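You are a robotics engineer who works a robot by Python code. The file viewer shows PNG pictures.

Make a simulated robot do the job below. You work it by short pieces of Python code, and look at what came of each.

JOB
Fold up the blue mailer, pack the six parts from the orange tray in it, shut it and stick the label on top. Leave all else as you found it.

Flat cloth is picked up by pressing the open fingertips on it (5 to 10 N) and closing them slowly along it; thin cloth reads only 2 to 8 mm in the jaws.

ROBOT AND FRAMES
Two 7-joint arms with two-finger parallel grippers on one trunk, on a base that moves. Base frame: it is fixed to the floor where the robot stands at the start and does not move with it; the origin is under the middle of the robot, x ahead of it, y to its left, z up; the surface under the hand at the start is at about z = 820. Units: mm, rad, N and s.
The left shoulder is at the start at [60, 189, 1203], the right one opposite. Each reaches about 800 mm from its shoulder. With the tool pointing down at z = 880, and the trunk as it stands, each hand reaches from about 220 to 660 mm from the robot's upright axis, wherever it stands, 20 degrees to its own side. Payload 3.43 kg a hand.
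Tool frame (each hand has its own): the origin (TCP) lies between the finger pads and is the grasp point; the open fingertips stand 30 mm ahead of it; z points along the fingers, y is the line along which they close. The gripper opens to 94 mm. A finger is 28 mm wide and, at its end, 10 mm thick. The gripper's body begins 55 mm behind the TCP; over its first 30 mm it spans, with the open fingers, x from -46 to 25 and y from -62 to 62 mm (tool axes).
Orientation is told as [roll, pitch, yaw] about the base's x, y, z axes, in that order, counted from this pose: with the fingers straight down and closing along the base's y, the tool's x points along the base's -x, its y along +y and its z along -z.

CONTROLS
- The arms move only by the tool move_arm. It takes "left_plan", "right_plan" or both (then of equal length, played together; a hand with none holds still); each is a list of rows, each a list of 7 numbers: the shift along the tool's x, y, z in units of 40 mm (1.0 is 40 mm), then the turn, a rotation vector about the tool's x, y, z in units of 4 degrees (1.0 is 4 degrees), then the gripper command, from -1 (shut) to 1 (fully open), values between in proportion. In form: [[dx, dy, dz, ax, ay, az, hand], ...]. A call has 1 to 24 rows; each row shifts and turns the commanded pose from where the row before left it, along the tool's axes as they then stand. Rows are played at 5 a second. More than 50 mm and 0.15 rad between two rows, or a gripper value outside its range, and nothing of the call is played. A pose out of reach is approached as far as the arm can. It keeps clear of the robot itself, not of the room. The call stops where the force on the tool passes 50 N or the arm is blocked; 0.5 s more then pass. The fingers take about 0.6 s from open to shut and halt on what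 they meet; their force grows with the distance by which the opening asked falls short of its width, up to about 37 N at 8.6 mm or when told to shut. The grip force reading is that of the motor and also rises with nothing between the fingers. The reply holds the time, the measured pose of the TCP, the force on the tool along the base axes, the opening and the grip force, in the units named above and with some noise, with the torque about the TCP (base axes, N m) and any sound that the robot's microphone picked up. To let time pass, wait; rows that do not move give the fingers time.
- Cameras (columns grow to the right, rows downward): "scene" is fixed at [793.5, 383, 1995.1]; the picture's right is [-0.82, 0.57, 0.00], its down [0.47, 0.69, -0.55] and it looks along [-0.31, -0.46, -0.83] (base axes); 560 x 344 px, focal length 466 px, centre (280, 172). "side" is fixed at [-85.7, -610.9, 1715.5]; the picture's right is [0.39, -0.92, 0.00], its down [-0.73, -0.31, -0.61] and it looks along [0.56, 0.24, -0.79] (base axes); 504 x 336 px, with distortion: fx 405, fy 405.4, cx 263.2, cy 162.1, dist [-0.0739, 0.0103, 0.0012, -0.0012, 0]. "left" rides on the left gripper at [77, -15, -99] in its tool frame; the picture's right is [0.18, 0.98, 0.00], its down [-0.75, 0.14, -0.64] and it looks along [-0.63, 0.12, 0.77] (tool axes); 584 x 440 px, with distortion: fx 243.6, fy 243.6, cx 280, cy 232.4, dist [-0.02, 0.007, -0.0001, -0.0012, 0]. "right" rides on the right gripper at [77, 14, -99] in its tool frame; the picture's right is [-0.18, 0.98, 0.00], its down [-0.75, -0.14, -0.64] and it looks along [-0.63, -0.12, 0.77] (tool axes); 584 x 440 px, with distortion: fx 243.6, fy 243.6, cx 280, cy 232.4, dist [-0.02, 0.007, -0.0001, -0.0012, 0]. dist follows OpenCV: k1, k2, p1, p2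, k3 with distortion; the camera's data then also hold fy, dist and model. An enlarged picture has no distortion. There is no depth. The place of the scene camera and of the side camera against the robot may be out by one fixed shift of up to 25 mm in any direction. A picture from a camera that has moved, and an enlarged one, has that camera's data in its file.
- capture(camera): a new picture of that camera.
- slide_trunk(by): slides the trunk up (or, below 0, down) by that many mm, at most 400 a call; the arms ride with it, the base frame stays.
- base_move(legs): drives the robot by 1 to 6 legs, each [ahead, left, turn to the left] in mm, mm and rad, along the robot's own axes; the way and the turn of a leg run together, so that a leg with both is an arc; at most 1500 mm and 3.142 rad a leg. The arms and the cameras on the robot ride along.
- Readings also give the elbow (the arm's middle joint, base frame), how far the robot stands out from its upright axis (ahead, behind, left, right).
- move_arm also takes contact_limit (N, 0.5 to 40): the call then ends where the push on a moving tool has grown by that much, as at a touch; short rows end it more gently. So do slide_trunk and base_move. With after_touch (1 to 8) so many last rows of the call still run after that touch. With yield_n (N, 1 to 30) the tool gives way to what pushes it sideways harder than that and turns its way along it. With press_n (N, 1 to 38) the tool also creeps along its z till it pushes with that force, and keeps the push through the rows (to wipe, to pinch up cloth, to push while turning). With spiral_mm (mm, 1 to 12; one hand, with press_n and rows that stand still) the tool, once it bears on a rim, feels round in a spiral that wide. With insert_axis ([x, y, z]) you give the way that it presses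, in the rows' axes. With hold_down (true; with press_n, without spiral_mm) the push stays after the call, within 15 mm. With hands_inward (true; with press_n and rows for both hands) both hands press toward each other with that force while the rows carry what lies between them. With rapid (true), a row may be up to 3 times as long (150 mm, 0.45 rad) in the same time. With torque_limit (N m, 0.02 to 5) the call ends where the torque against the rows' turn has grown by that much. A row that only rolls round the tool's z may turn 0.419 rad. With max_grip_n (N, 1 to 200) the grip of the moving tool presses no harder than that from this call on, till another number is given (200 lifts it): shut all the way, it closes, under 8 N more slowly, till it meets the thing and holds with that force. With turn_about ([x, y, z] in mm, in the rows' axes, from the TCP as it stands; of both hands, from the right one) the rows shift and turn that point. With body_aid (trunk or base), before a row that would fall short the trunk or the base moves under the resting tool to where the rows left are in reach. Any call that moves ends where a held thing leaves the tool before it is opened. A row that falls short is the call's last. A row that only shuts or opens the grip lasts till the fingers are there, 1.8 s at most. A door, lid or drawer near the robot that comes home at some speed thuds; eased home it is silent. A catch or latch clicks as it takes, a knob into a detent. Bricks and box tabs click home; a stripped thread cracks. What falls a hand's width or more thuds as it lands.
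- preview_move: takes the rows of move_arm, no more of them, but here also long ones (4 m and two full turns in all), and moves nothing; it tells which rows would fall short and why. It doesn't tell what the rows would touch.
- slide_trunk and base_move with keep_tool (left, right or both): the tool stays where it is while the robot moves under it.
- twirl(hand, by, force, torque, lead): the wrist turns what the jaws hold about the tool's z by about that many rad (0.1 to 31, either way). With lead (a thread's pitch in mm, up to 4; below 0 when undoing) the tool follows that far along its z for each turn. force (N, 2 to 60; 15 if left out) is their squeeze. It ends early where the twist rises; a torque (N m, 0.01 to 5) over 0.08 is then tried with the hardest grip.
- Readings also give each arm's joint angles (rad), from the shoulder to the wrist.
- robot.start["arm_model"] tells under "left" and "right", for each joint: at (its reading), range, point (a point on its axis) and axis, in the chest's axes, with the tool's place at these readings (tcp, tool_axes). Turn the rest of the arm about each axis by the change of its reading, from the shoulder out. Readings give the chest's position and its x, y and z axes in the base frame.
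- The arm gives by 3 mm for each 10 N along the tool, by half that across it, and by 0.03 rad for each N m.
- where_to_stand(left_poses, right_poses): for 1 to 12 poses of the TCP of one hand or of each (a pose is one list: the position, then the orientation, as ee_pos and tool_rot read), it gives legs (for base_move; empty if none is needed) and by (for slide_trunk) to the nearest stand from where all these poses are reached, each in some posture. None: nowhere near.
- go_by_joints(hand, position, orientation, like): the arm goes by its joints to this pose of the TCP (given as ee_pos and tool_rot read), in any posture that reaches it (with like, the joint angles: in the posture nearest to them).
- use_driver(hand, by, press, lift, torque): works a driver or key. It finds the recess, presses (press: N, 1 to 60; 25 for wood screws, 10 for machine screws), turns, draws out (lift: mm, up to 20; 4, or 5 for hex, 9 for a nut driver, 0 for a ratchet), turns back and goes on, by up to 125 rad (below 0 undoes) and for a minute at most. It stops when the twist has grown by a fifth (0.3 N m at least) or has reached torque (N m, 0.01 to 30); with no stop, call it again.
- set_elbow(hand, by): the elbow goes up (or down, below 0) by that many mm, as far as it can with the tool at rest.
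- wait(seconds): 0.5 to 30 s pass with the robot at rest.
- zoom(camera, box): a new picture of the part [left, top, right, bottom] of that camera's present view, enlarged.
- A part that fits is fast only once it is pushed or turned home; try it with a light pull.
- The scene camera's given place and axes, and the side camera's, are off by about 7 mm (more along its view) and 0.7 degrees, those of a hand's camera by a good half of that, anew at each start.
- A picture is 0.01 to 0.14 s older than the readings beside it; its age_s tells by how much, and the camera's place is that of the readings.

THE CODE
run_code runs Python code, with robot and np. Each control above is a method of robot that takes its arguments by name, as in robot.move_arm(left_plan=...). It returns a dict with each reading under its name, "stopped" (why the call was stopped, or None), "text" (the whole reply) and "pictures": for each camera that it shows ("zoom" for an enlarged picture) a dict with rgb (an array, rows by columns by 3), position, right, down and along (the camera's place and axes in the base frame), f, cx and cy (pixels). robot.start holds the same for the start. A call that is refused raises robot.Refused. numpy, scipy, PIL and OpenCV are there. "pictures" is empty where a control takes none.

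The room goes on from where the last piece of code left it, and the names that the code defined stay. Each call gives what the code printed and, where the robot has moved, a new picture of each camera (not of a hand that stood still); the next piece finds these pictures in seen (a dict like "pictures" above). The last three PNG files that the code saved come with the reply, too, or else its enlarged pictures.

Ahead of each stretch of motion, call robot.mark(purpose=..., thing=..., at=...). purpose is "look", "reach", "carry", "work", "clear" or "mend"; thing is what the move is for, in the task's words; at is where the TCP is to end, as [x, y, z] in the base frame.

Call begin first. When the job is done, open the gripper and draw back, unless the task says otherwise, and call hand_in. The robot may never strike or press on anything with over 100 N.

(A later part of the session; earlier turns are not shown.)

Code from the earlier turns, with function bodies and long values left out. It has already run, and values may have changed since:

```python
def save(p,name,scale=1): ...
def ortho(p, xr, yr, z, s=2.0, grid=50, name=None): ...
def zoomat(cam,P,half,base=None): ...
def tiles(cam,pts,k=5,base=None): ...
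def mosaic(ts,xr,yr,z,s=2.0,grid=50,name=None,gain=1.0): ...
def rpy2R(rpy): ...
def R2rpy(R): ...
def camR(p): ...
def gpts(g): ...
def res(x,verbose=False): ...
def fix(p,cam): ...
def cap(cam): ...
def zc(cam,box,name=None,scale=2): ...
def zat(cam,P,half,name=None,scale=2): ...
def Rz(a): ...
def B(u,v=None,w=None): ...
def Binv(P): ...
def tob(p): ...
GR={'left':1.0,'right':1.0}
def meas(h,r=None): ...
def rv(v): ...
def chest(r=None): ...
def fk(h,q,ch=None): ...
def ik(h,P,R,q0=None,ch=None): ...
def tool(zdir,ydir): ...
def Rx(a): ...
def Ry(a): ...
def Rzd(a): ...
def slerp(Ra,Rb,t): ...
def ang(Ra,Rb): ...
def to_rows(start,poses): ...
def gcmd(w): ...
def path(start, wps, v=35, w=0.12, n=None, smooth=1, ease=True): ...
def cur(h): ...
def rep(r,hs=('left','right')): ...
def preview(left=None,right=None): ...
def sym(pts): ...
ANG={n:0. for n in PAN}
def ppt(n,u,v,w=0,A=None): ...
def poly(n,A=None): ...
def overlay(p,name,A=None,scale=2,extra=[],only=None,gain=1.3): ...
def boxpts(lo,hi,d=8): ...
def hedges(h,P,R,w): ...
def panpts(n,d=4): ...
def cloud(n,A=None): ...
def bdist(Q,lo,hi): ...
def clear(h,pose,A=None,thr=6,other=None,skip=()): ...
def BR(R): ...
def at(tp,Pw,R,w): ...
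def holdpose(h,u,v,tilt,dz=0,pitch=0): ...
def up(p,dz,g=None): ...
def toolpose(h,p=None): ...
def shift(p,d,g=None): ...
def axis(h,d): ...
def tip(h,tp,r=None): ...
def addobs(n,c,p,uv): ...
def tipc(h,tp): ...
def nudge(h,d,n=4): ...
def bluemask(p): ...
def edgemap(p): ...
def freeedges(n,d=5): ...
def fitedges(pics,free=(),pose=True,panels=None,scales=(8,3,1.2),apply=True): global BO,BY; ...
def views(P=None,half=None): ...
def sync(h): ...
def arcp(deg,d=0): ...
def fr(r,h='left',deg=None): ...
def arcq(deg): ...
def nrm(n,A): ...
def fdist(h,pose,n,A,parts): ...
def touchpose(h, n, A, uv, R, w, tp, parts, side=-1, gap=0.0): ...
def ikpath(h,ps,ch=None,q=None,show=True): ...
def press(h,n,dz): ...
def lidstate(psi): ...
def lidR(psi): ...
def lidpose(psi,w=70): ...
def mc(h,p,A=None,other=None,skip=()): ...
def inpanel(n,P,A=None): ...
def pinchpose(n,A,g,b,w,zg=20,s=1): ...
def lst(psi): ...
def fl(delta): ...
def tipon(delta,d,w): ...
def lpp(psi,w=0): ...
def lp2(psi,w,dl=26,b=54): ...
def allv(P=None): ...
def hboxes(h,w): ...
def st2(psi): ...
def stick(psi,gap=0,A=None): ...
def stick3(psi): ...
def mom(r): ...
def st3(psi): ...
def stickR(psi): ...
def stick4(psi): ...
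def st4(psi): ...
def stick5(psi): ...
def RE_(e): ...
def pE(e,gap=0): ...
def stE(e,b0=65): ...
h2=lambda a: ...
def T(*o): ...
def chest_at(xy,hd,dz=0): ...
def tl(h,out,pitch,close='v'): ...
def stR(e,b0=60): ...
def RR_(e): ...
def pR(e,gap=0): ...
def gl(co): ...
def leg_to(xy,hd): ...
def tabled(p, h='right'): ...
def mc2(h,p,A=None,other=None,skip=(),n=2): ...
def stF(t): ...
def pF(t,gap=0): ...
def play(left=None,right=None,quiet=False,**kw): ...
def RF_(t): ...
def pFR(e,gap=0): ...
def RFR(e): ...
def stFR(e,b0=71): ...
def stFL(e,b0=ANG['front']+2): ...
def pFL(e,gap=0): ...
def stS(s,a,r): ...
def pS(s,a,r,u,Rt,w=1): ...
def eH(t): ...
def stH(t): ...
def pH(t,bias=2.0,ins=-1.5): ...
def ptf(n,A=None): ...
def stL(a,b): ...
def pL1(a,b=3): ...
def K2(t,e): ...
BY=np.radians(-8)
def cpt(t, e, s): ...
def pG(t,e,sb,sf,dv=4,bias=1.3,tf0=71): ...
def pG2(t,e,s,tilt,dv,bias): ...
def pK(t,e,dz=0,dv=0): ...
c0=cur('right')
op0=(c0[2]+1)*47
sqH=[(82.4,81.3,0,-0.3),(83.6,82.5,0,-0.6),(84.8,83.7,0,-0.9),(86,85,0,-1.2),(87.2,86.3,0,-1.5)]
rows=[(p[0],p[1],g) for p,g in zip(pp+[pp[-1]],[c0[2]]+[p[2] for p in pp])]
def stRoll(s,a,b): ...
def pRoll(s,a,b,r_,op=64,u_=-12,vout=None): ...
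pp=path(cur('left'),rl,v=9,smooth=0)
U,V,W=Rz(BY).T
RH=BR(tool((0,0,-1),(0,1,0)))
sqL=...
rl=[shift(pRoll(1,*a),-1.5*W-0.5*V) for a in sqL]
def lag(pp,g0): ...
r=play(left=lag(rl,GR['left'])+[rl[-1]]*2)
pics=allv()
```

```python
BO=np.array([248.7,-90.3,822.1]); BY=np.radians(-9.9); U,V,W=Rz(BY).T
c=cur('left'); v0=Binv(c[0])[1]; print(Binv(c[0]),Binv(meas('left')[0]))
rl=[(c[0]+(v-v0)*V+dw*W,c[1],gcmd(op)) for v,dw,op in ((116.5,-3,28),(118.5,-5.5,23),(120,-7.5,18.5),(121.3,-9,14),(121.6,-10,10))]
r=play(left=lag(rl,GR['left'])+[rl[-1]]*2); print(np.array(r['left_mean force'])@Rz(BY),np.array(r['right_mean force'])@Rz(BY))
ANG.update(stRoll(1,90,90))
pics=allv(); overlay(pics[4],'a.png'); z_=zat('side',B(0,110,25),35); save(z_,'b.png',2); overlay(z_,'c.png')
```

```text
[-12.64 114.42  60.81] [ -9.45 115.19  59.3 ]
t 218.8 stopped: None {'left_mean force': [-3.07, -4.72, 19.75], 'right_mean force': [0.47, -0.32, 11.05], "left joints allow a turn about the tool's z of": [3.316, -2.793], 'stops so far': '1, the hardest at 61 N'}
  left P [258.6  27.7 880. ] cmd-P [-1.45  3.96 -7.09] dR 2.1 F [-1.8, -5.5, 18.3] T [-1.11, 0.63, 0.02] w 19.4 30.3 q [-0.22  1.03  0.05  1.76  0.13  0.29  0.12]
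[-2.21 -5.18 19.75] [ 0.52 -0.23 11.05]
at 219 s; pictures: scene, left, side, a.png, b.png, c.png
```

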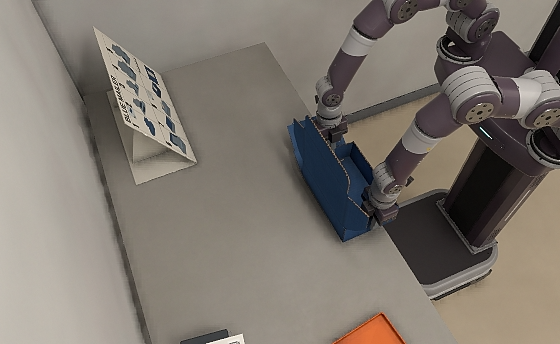

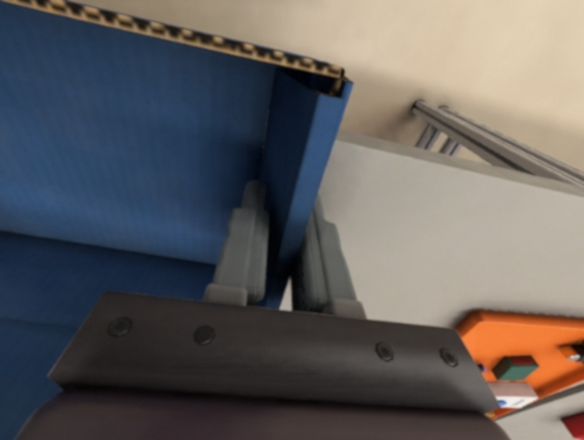

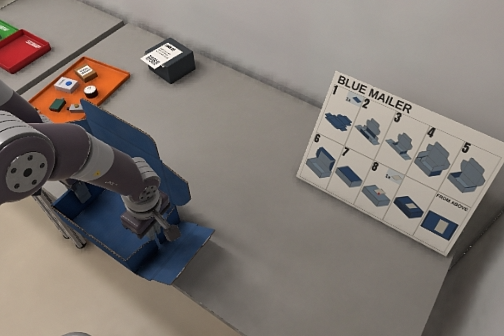

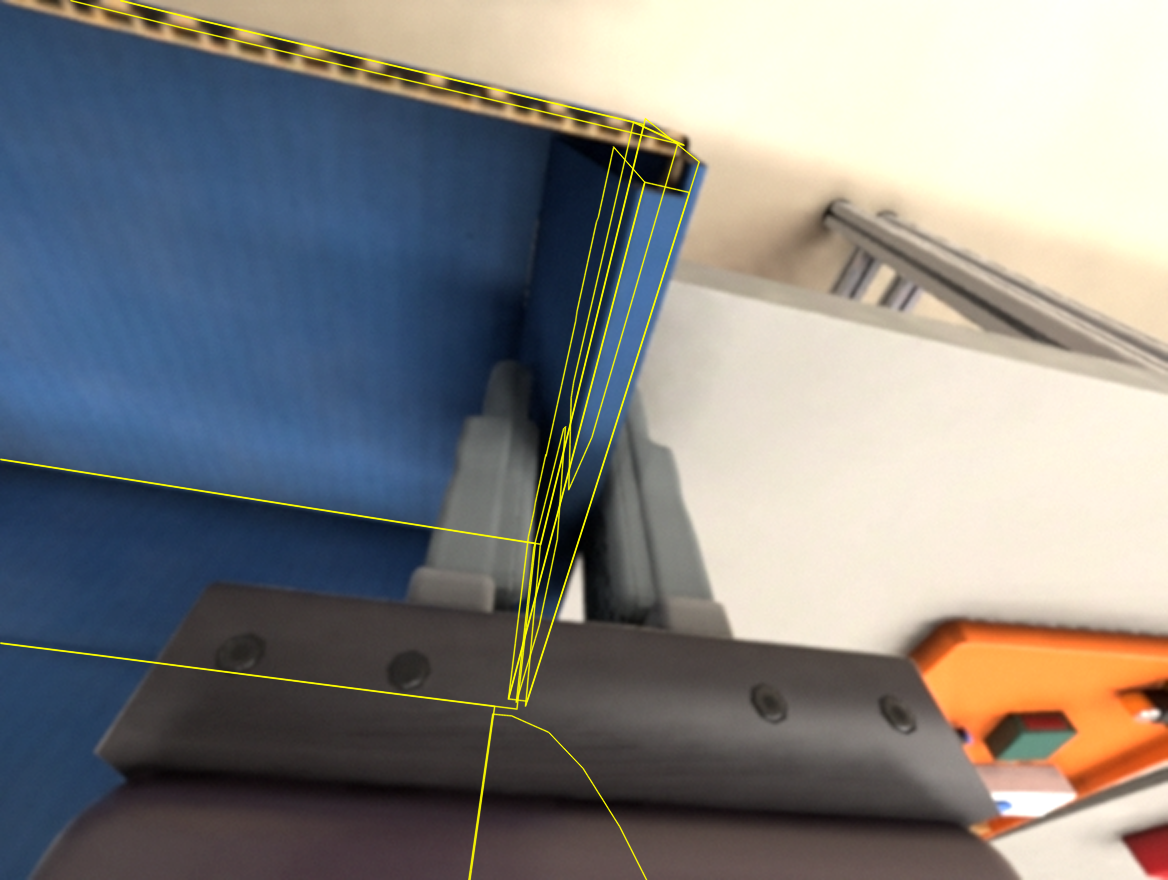

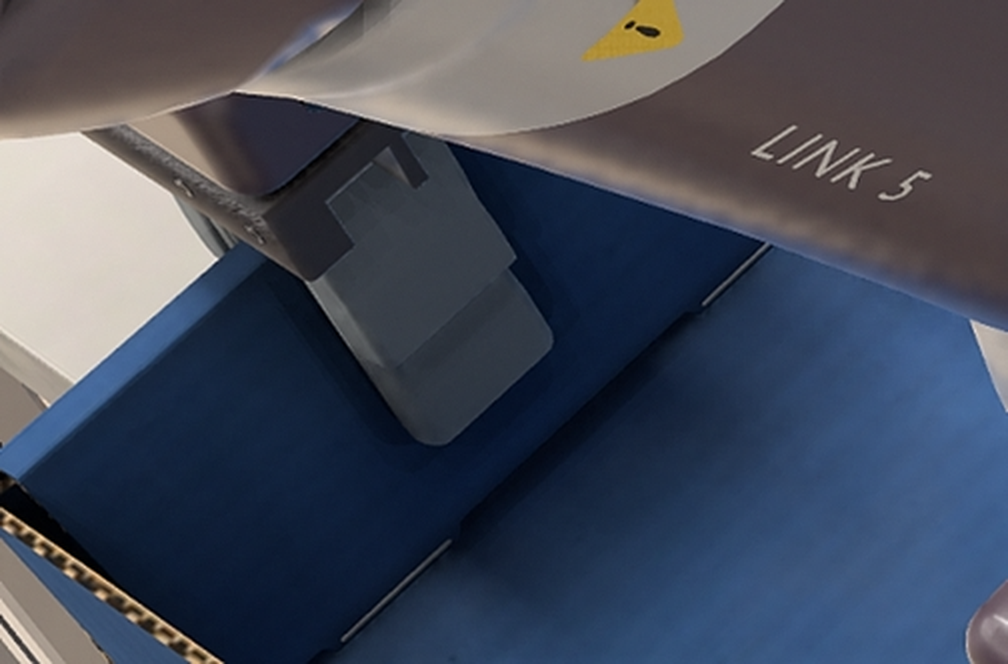

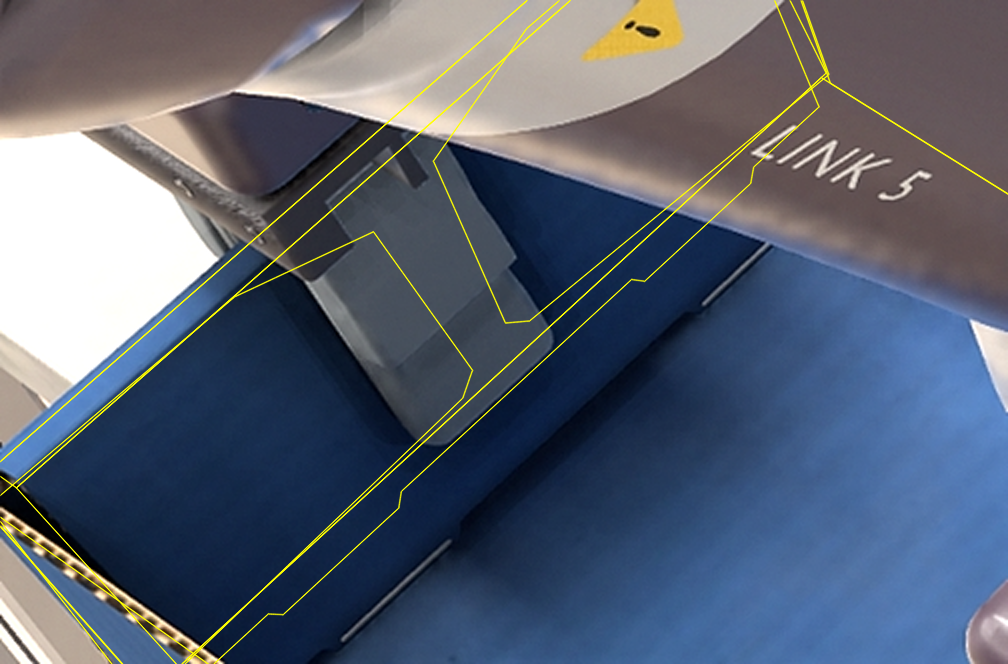

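```python
c=cur('left')
r=play(left=[up(c,3),up(c,6),up(c,8),up(c,8),up(c,8),up(c,8)]); print(np.array(r['left_mean force'])@Rz(BY),np.array(r['left_ft_torque'])@Rz(BY),np.array(r['right_mean force'])@Rz(BY))
pics=allv(); overlay(pics[4],'a.png'); z_=zat('side',B(0,110,25),35); overlay(z_,'b.png'); overlay(pics[5],'c.png')
```

```text
t 220.3 stopped: None {'left_mean force': [0.05, -1.61, 2.48], 'right_mean force': [-0.69, -0.52, 10.51], "left joints allow a turn about the tool's z of": [3.316, -2.618], 'stops so far': '1, the hardest at 61 N'}
  left P [259.1  30.7 880.3] cmd-P [-1.95  0.96  0.61] dR 1.4 F [0.4, -1.7, 2.4] T [-0.81, 0.08, 0.07] w 15.9 22.7 q [-0.22  1.02  0.05  1.77  0.08  0.29  0.17]
[ 0.33 -1.58  2.48] [-0.81 -0.06  0.07] [-0.59 -0.63 10.51]
at 220 s; pictures: scene, left, side, a.png, b.png, c.png
```

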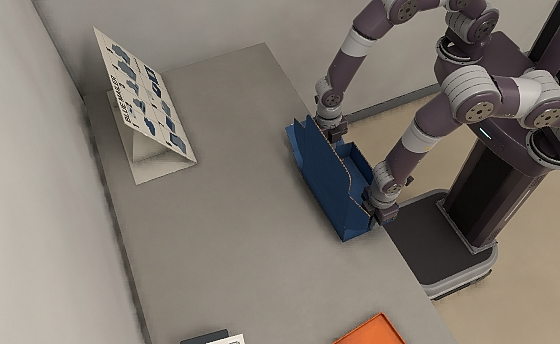

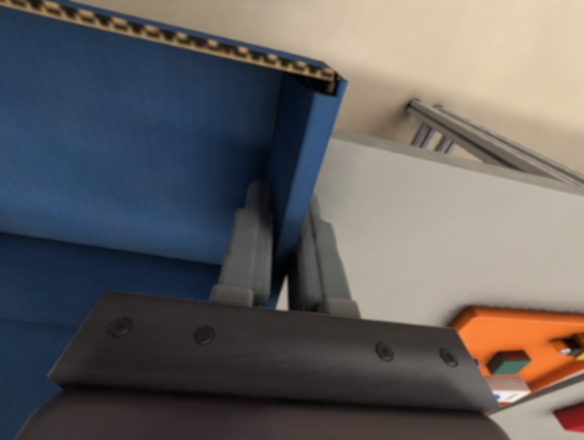

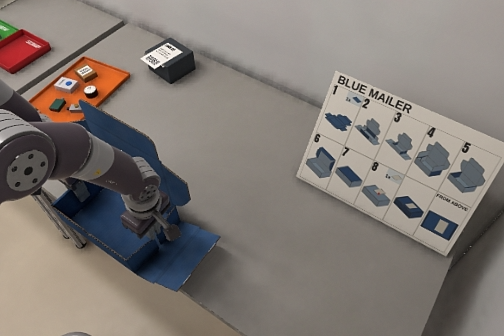

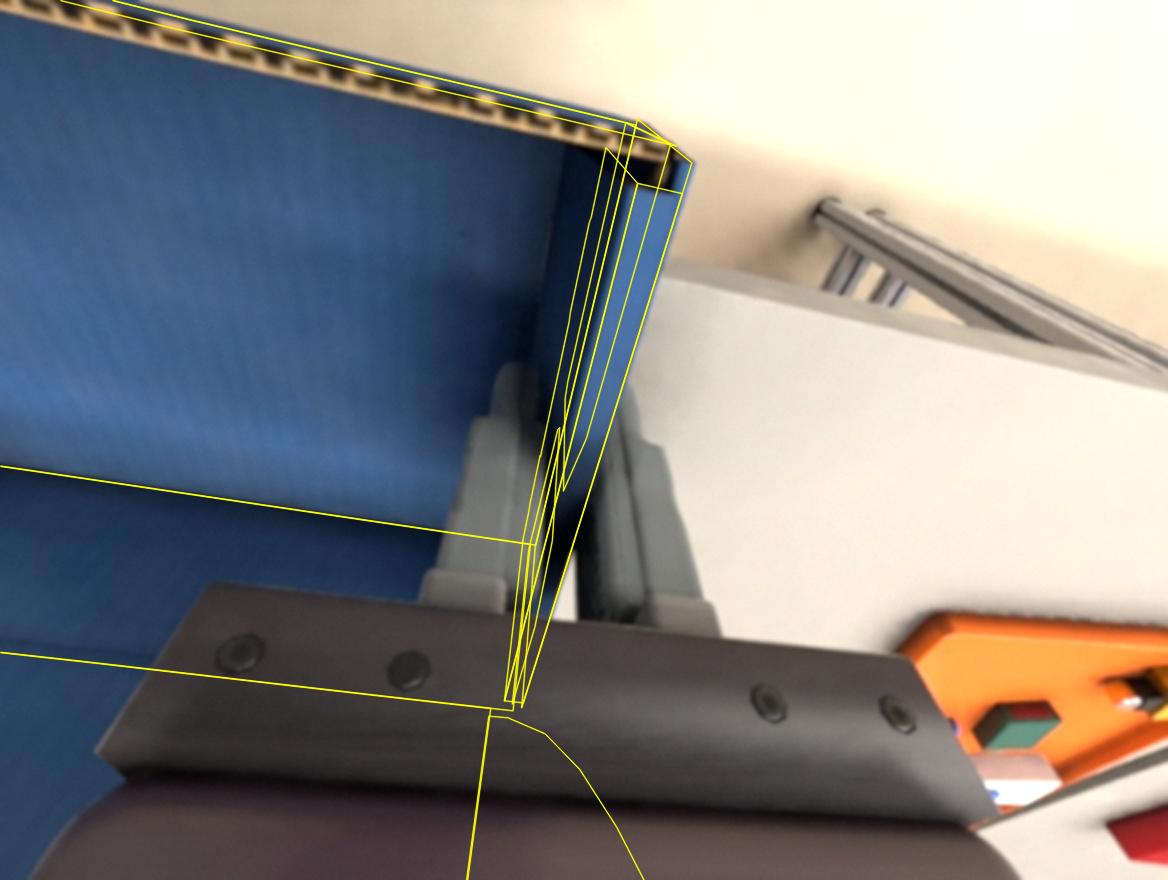

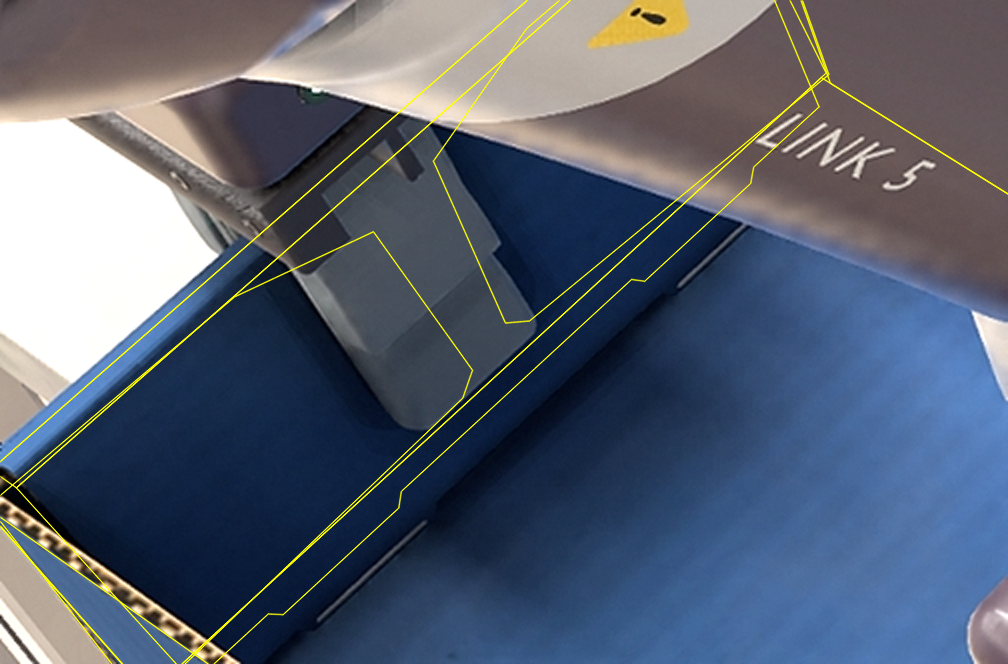

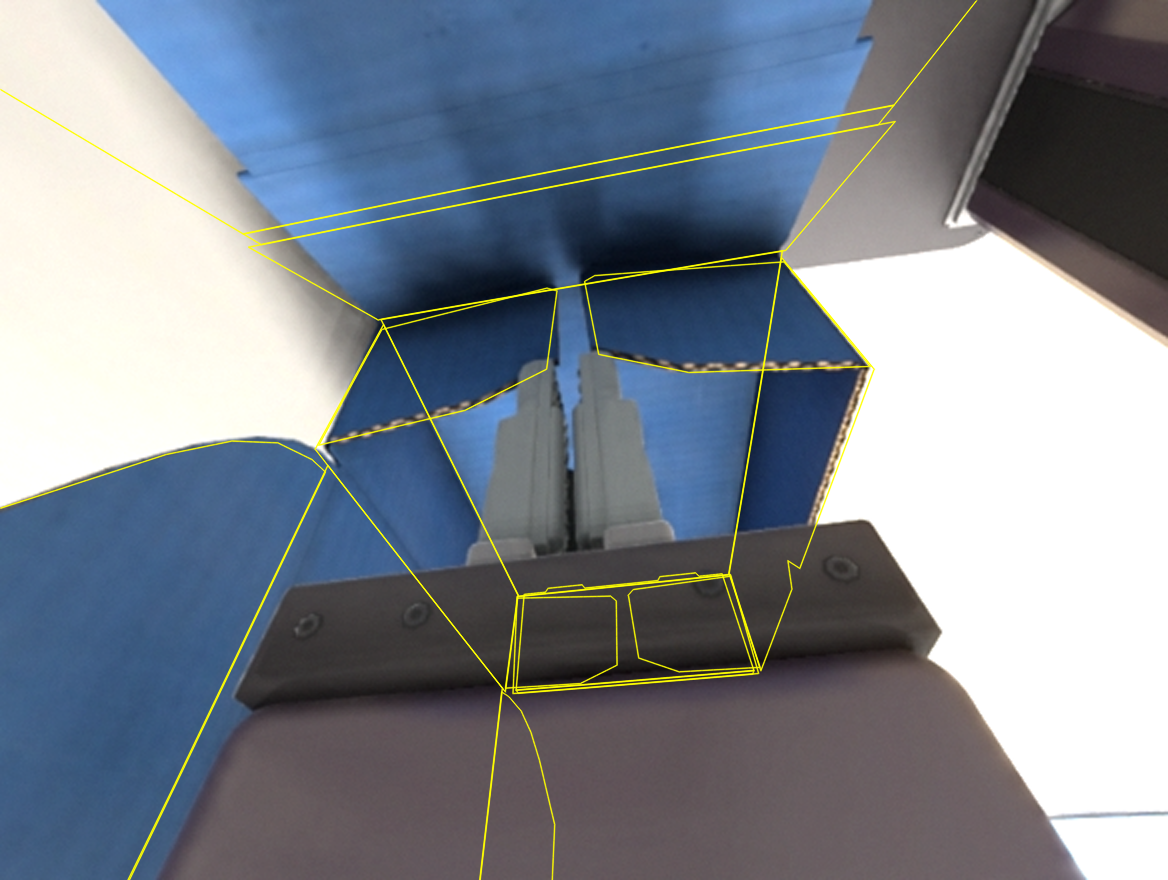

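```python
c=cur('left')
def rollp(c,deg,about,dv=0,dz=0,g=None):
    Rr=rv(U*np.radians(deg)); P0=c[0]+c[1]@np.array(about,float); return (P0+Rr@(c[0]-P0)+dv*V+dz*W,Rr@c[1],c[2] if g is None else g)
rows=[rollp(c,0.7,(0,0,-10),0.3,0.3,gcmd(6)),rollp(c,1.4,(0,0,-10),0.6,0.6,gcmd(2)),rollp(c,2,(0,0,-10),1,0.8,-1)]
r=play(left=rows+[rows[-1]]*4); print(np.array(r['left_mean force'])@Rz(BY),np.array(r['left_ft_torque'])@Rz(BY),np.array(r['right_mean force'])@Rz(BY))
pics=allv(); overlay(pics[4],'a.png'); z_=zat('side',B(0,110,25),35); overlay(z_,'b.png')
```

```text
t 221.7 stopped: None {'left_mean force': [0.31, -2.02, 2.58], 'right_mean force': [-0.08, 0.37, 9.89], "left joints allow a turn about the tool's z of": [3.316, -2.618], 'stops so far': '1, the hardest at 61 N'}
  left P [259.6  30.4 882.3] cmd-P [-2.21  2.59 -0.58] dR 1.1 F [-0.1, -2.1, 1.6] T [-0.74, 0.12, -0.03] w 13.8 37.0 q [-0.24  1.02  0.05  1.76 -0.05  0.3   0.33]
[ 0.65 -1.94  2.58] [-0.75 -0.01 -0.03] [-0.14  0.35  9.89]
at 222 s; pictures: scene, side, a.png, b.png
```

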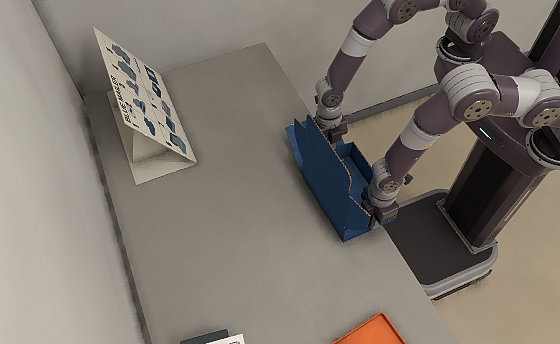

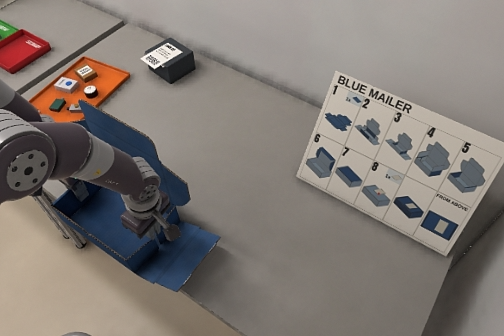

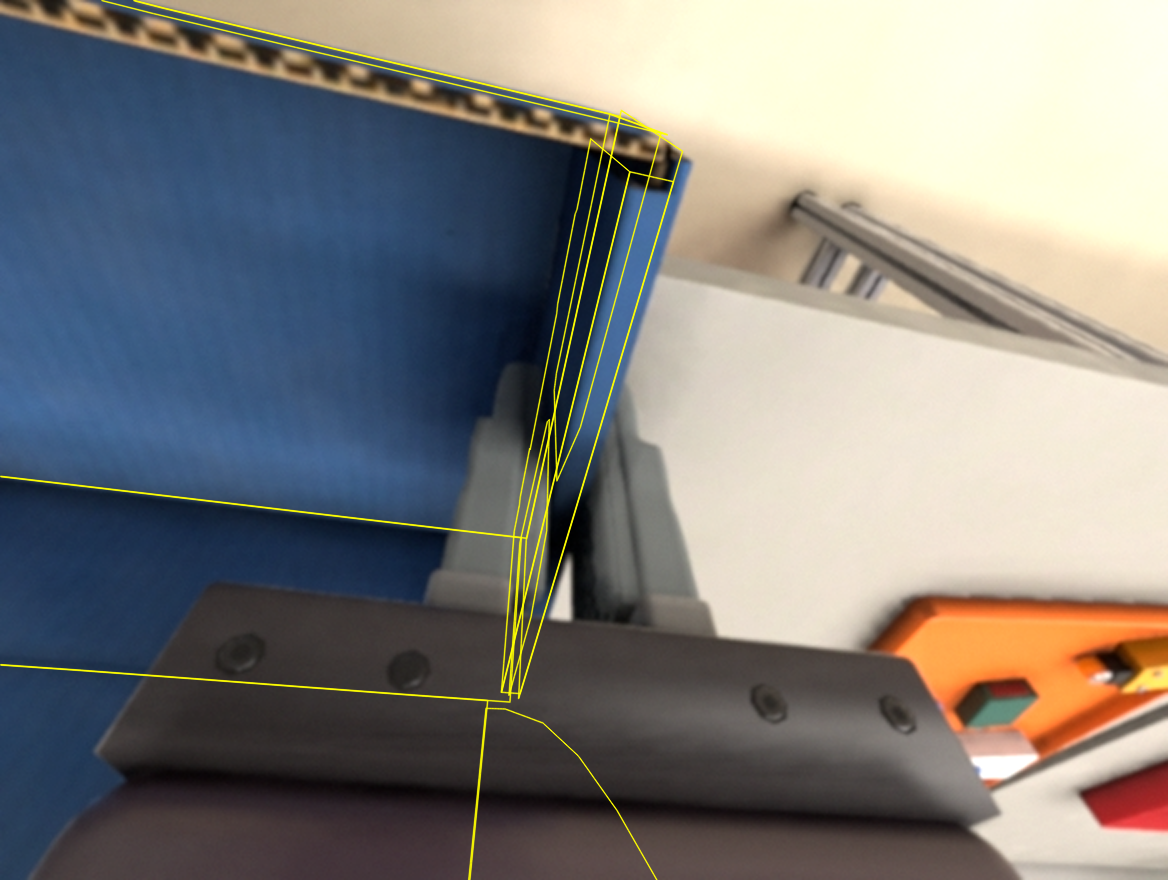

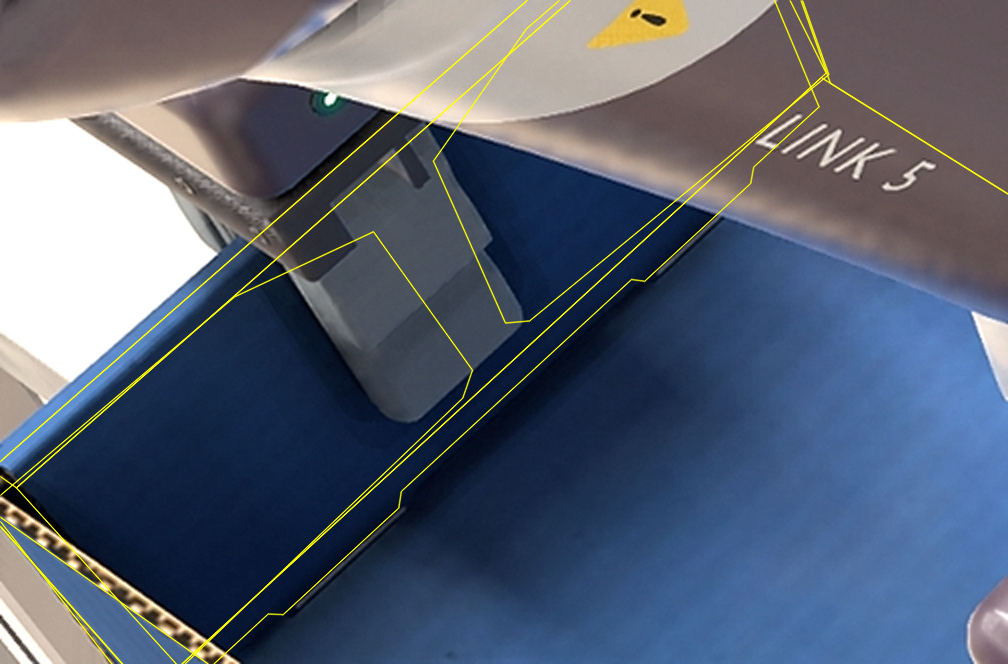

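```python
c=cur('left')
rows=[rollp(c,1.25*i,(0,0,-12),0.15*i,0.1*i) for i in range(1,5)]
r=play(left=rows+[rows[-1]]*3); print(np.array(r['left_mean force'])@Rz(BY),np.array(r['left_ft_torque'])@Rz(BY),np.array(r['right_mean force'])@Rz(BY))
pics=allv(); overlay(pics[4],'a.png'); z_=zat('side',B(0,110,25),35); overlay(z_,'b.png'); save(zat('side',B(-43,118,3),12),'c.png',2)
```

```text
t 223.0 stopped: stopped in row 5 (right hand): the force on the tool passed its limit at 70 N (the readings are from after the stop); the commanded pose is now the measured one {"left joints allow a turn about the tool's z of": [3.491, -2.443], 'stops so far': '2, the hardest at 70 N', 'stopped in row 5 (right hand)': 'the force on the tool passed its limit at 70 N (the readings are from after the stop); the commanded pose is now the measured one'}
  left P [260.4  33.5 881.2] cmd-P [-2.73  1.11  1.  ] dR 3.9 F [0.0, -0.8, 1.1] T [-0.51, 0.03, 0.03] w 13.2 36.8 q [-0.26  1.02  0.06  1.76 -0.17  0.32  0.45]
Traceback (most recent call last):
  File "code137", line 4, in <module>
    r=play(left=rows+[rows[-1]]*3); print(np.array(r['left_mean force'])@Rz(BY),np.array(r['left_ft_torque'])@Rz(BY),np.array(r['right_mean force'])@Rz(BY))
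                                                   ~^^^^^^^^^^^^^^^^^^^
KeyError: 'left_mean force'
at 223 s; hardest force stop 70 N; pictures: scene, side
```

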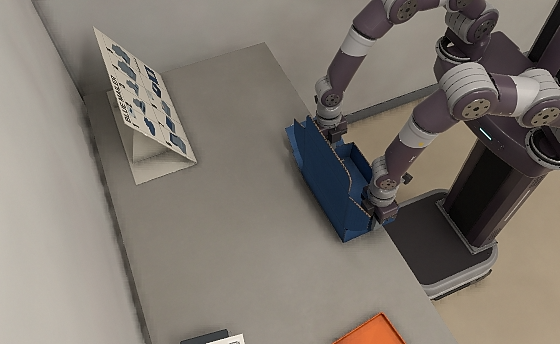

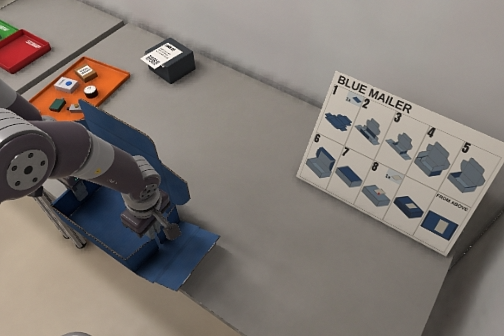

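```python
print(r['text']); sync('right'); sync('left')
print(tip('right',(0,0,30)),tip('left',(0,0,30)))
pics=allv(); overlay(pics[5],'a.png'); z_=zat('side',B(0,110,25),35); overlay(z_,'b.png'); save(zat('side',B(-43,118,3),12),'c.png',2)
```

```text
time_s: 223.0
left_ee_pos: [260.4, 33.5, 881.2]
left_tool_rot: [0.054, -0.002, -0.168]
left_force: [0.0, -0.8, 1.1]
left_ft_torque: [-0.51, 0.03, 0.03]
left_gripper_width: 13.2
left_grasp_force: 36.8
left_joint angles: [-0.255, 1.021, 0.056, 1.761, -0.169, 0.319, 0.45]
left_elbow: [151.0, 73.2, 1336.1]
right_ee_pos: [231.6, -212.4, 913.4]
right_tool_rot: [0.001, -0.131, 1.409]
right_force: [-0.1, -0.7, -0.1]
right_ft_torque: [0.0, 0.01, 0.0]
right_gripper_width: 6.8
right_grasp_force: 0.0
right_joint angles: [-0.033, 0.691, 0.572, 1.415, 0.283, 0.478, -1.829]
right_elbow: [74.4, -211.5, 1343.5]
left joints allow a turn about the tool's z of: [3.491, -2.443]
trunk travel left (down, up): [-780.0, 210.0]
robot x, y, heading: [-207.0, 30.6, -0.198]
stands out: [526.0, 260.0, 269.0, 267.0]
chest position: [-202.4, 27.8, 1207.5]
chest axes: [[0.9799, -0.1996, -0.0022], [0.1996, 0.9799, 0.0001], [0.0021, -0.0005, 1.0]]
stops so far: 2, the hardest at 70 N
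stopped in row 5 (right hand): the force on the tool passed its limit at 70 N (the readings are from after the stop); the commanded pose is now the measured one
[   4.07 -119.3    61.56] [ -9.71 125.59  29.14]
at 223 s; pictures: a.png, b.png, c.png
```

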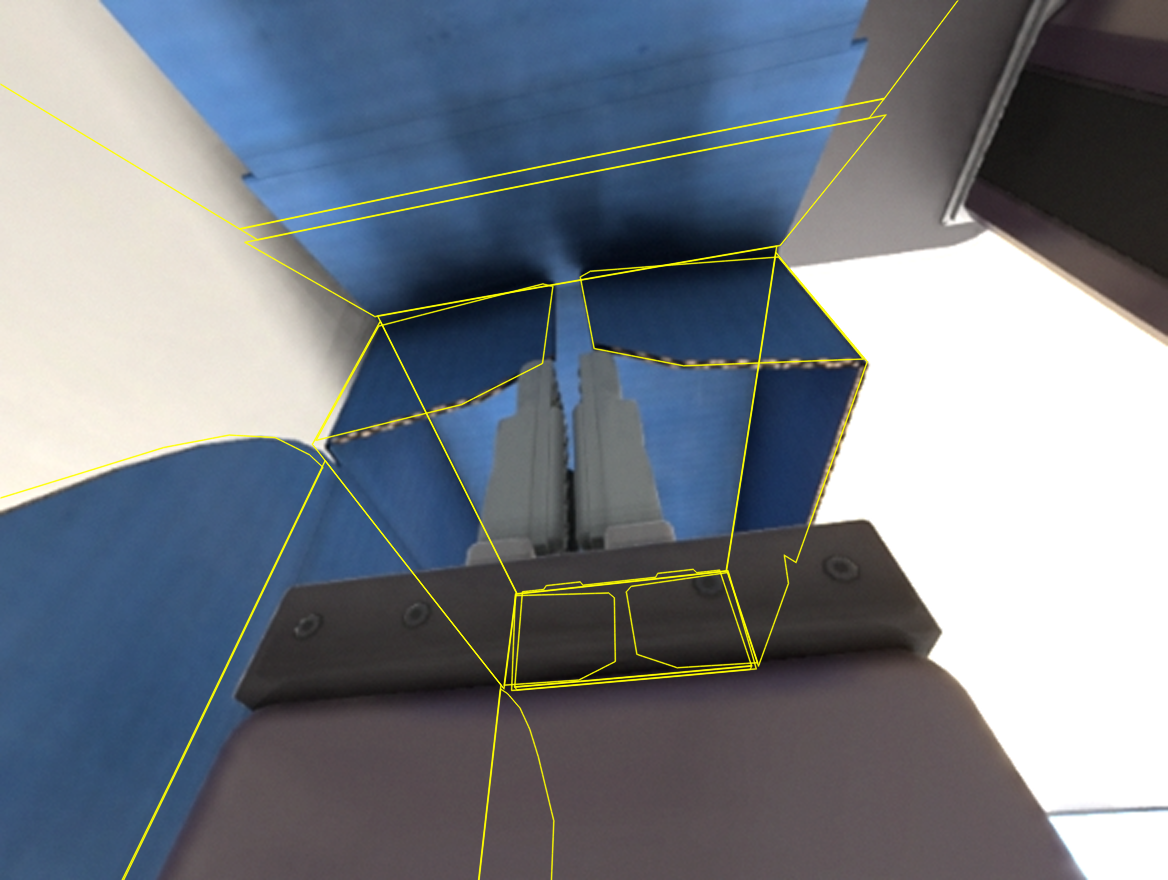

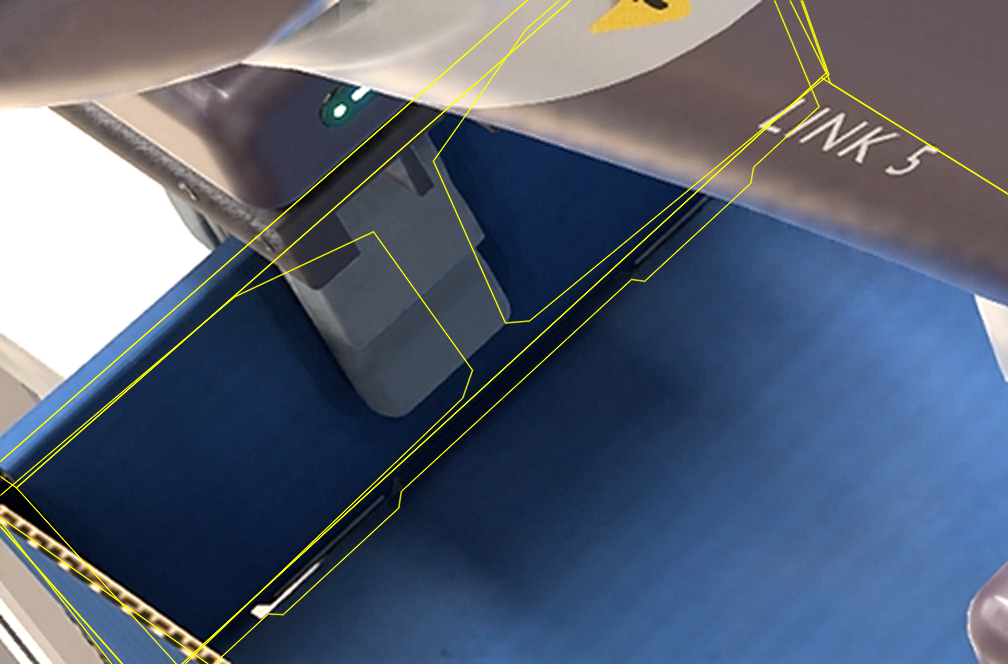

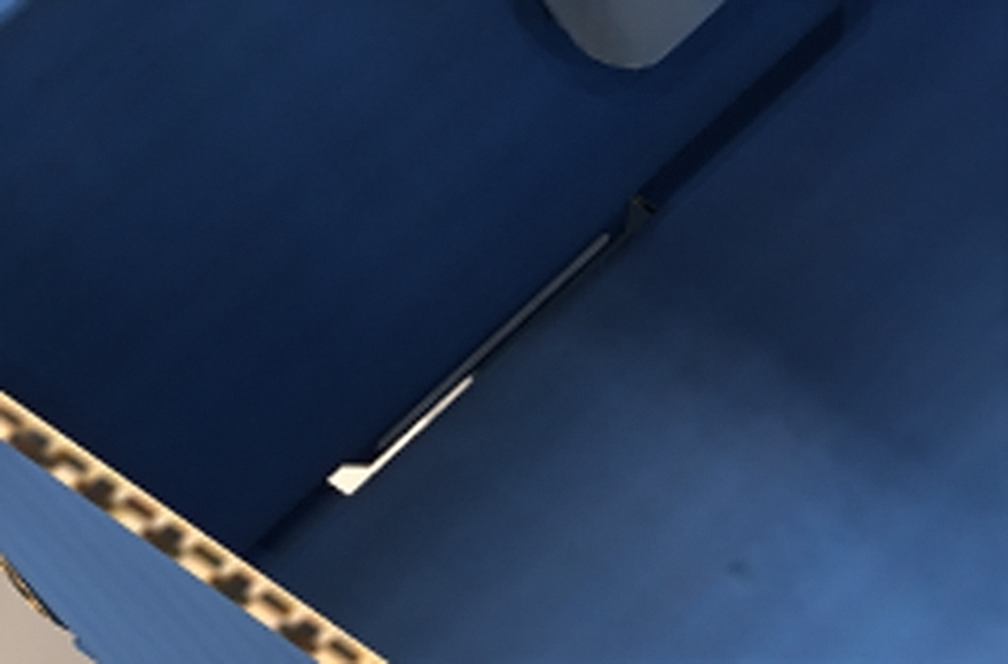

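```python
c=cur('left'); print(Binv(c[0]),np.degrees(ang(c[1],RH)))
rows=[rollp(c,0.5,(0,0,-12),0.3,-1),rollp(c,1,(0,0,-12),0.5,-2.5),rollp(c,1,(0,0,-12),0.5,-4),rollp(c,1,(0,0,-12),0.5,-5.5)]
robot.mark(purpose='work',thing='blue mailer: press left inner wall down into its slots',at=[float(a) for a in rows[-1][0]])
r=play(left=rows+[rows[-1]]*3,max_grip_n=10); print(r['text'][-700:])
z_=zat('side',B(0,110,25),35); overlay(z_,'b.png'); save(zat('side',B(-43,118,3),12),'c.png',2)
```

```text
[-10.91 123.38  60.04] 3.0506841019584527
t 224.6 stopped: None {'left_mean force': [-0.31, 1.46, 12.96], 'right_mean force': [0.47, 0.09, -0.12], "left joints allow a turn about the tool's z of": [3.491, -2.443], 'heard': 'click, click', 'stops so far': '2, the hardest at 70 N'}
  left P [259.5  34.1 880.1] cmd-P [-0.22 -0.28 -3.44] dR 0.4 F [-0.6, 1.0, 13.3] T [-0.25, -0.04, 0.03] w 14.7 11.7 q [-0.26  1.03  0.06  1.74 -0.22  0.34  0.51]
-212.5, 913.6]
right_tool_rot: [-0.001, -0.131, 1.409]
right_force: [-0.9, -0.4, -0.7]
right_mean force: [0.47, 0.09, -0.12]
right_ft_torque: [0.03, -0.01, -0.01]
right_gripper_width: 6.8
right_grasp_force: 0.0
right_joint angles: [-0.033, 0.695, 0.572, 1.412, 0.284, 0.478, -1.829]
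right_elbow: [74.4, -211.5, 1343.5]
left joints allow a turn about the tool's z of: [3.491, -2.443]
trunk travel left (down, up): [-780.0, 210.0]
robot x, y, heading: [-207.0, 30.5, -0.198]
stands out: [525.0, 261.0, 269.0, 267.0]
chest position: [-204.4, 28.1, 1207.8]
chest axes: [[0.9799, -0.1996, -0.0011], [0.1996, 0.9799, 0.0003], [0.0011, -0.0005, 1.0]]
heard: click, click
stops so far: 2, the hardest at 70 N
at 225 s; pictures: scene, side, b.png, c.png
```

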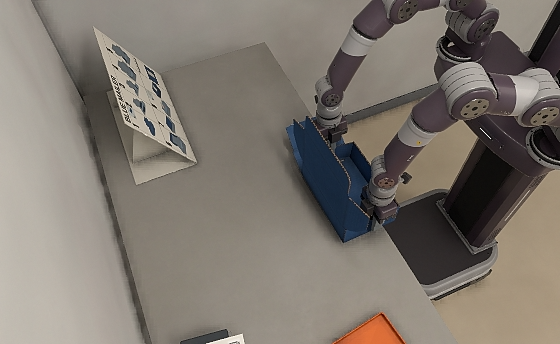

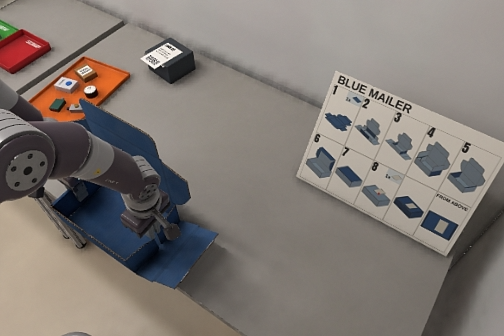

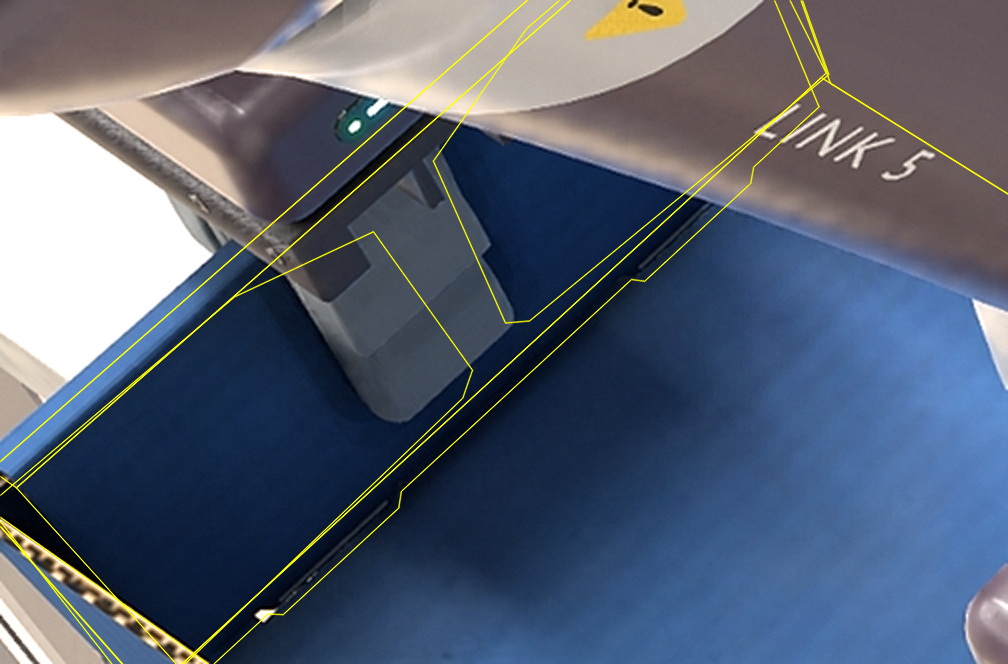

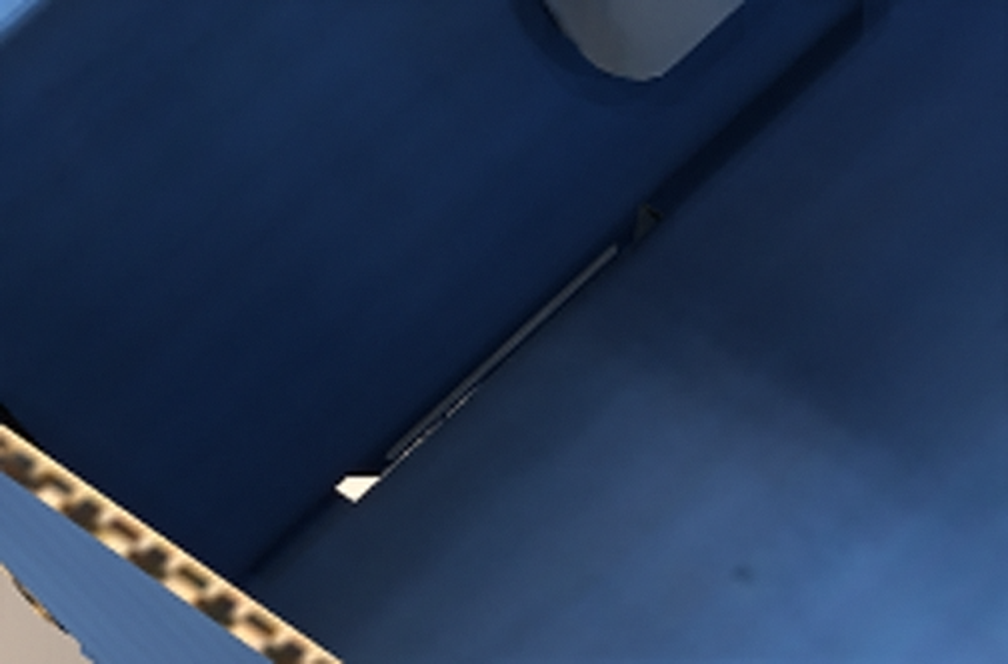

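```python
U,V,W=Rz(BY).T; RH=BR(tool((0,0,-1),(0,1,0))); ANG.update(stRoll(1,90,90)); ANG.update(outR=30,front=88,back=88)
cl=cur('left'); ab=cl[0]+cl[1]@[0,0,-12]; lt=(ab-RH@[0,0,-12]+1.0*W,RH,-1); print(Binv(lt[0]))
cr=cur('right')
wR=[up(cr,35),at((0,0,30),B(-8,-190,150),slerp(cr[1],RH,0.45),30),at((0,0,30),B(-12,-290,150),RH,64)]
pr_=path(cr,wR,v=30,w=0.14); pl_=path(cl,[lt],n=5,smooth=0)
print([mc2('right',p,n=1) for p in pr_]); pv=preview(left=pl_,right=pr_)
robot.mark(purpose='reach',thing='blue mailer: right side flap',at=[float(a) for a in pr_[-1][0]])
r=play(left=pl_,right=pr_); sync('right')
pics=allv(); A=fitedges(pics,free=('front','back','lid','outR','earFR','earBR'),scales=(10,5,2.5,1.2)); overlay(pics[5],'a.png'); overlay(pics[1],'b.png'); overlay(pics[4],'c.png')
```

```text
[-10.93 123.24  55.53]
['f-/earBR 15', 'table 97', 'table 110', 'table 120', 'table 130', 'table 140', 'table 147', 'table 150', 'table 150', 'table 150', 'table 151', 'table 151', 'table 151', 'table 152']
every row is in reach
t 228.3 stopped: None {"left joints allow a turn about the tool's z of": [3.316, -2.618], "right joints allow a turn about the tool's z of": [3.316, -2.618], 'stops so far': '2, the hardest at 70 N'}
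  left P [259.4  33.3 878.9] cmd-P [-0.28 -0.31 -1.27] dR 1.0 F [-0.5, 1.3, 5.3] T [-0.05, -0.11, 0.01] w 14.0 7.6 q [-0.24  1.03  0.06  1.76 -0.04  0.31  0.31]
  right P [ 187.8 -371.7 1001.5] cmd-P [-0.78 -2.22  0.6 ] dR 0.2 F [0.3, -0.1, 0.0] T [0.03, 0.03, -0.03] w 63.9 0.1 q [ 0.3   0.53  0.45  1.52 -0.    0.63 -0.33]
fit [249.92 -88.21 822.1 ] -9.52 {'front': np.float64(88.0), 'back': np.float64(86.5), 'lid': np.float64(3.5), 'outR': np.float64(30.1), 'earFR': np.float64(80.5), 'earBR': np.float64(83.4)} inliers 753 of 1929
at 228 s; pictures: scene, right, left, side, a.png, b.png, c.png
```

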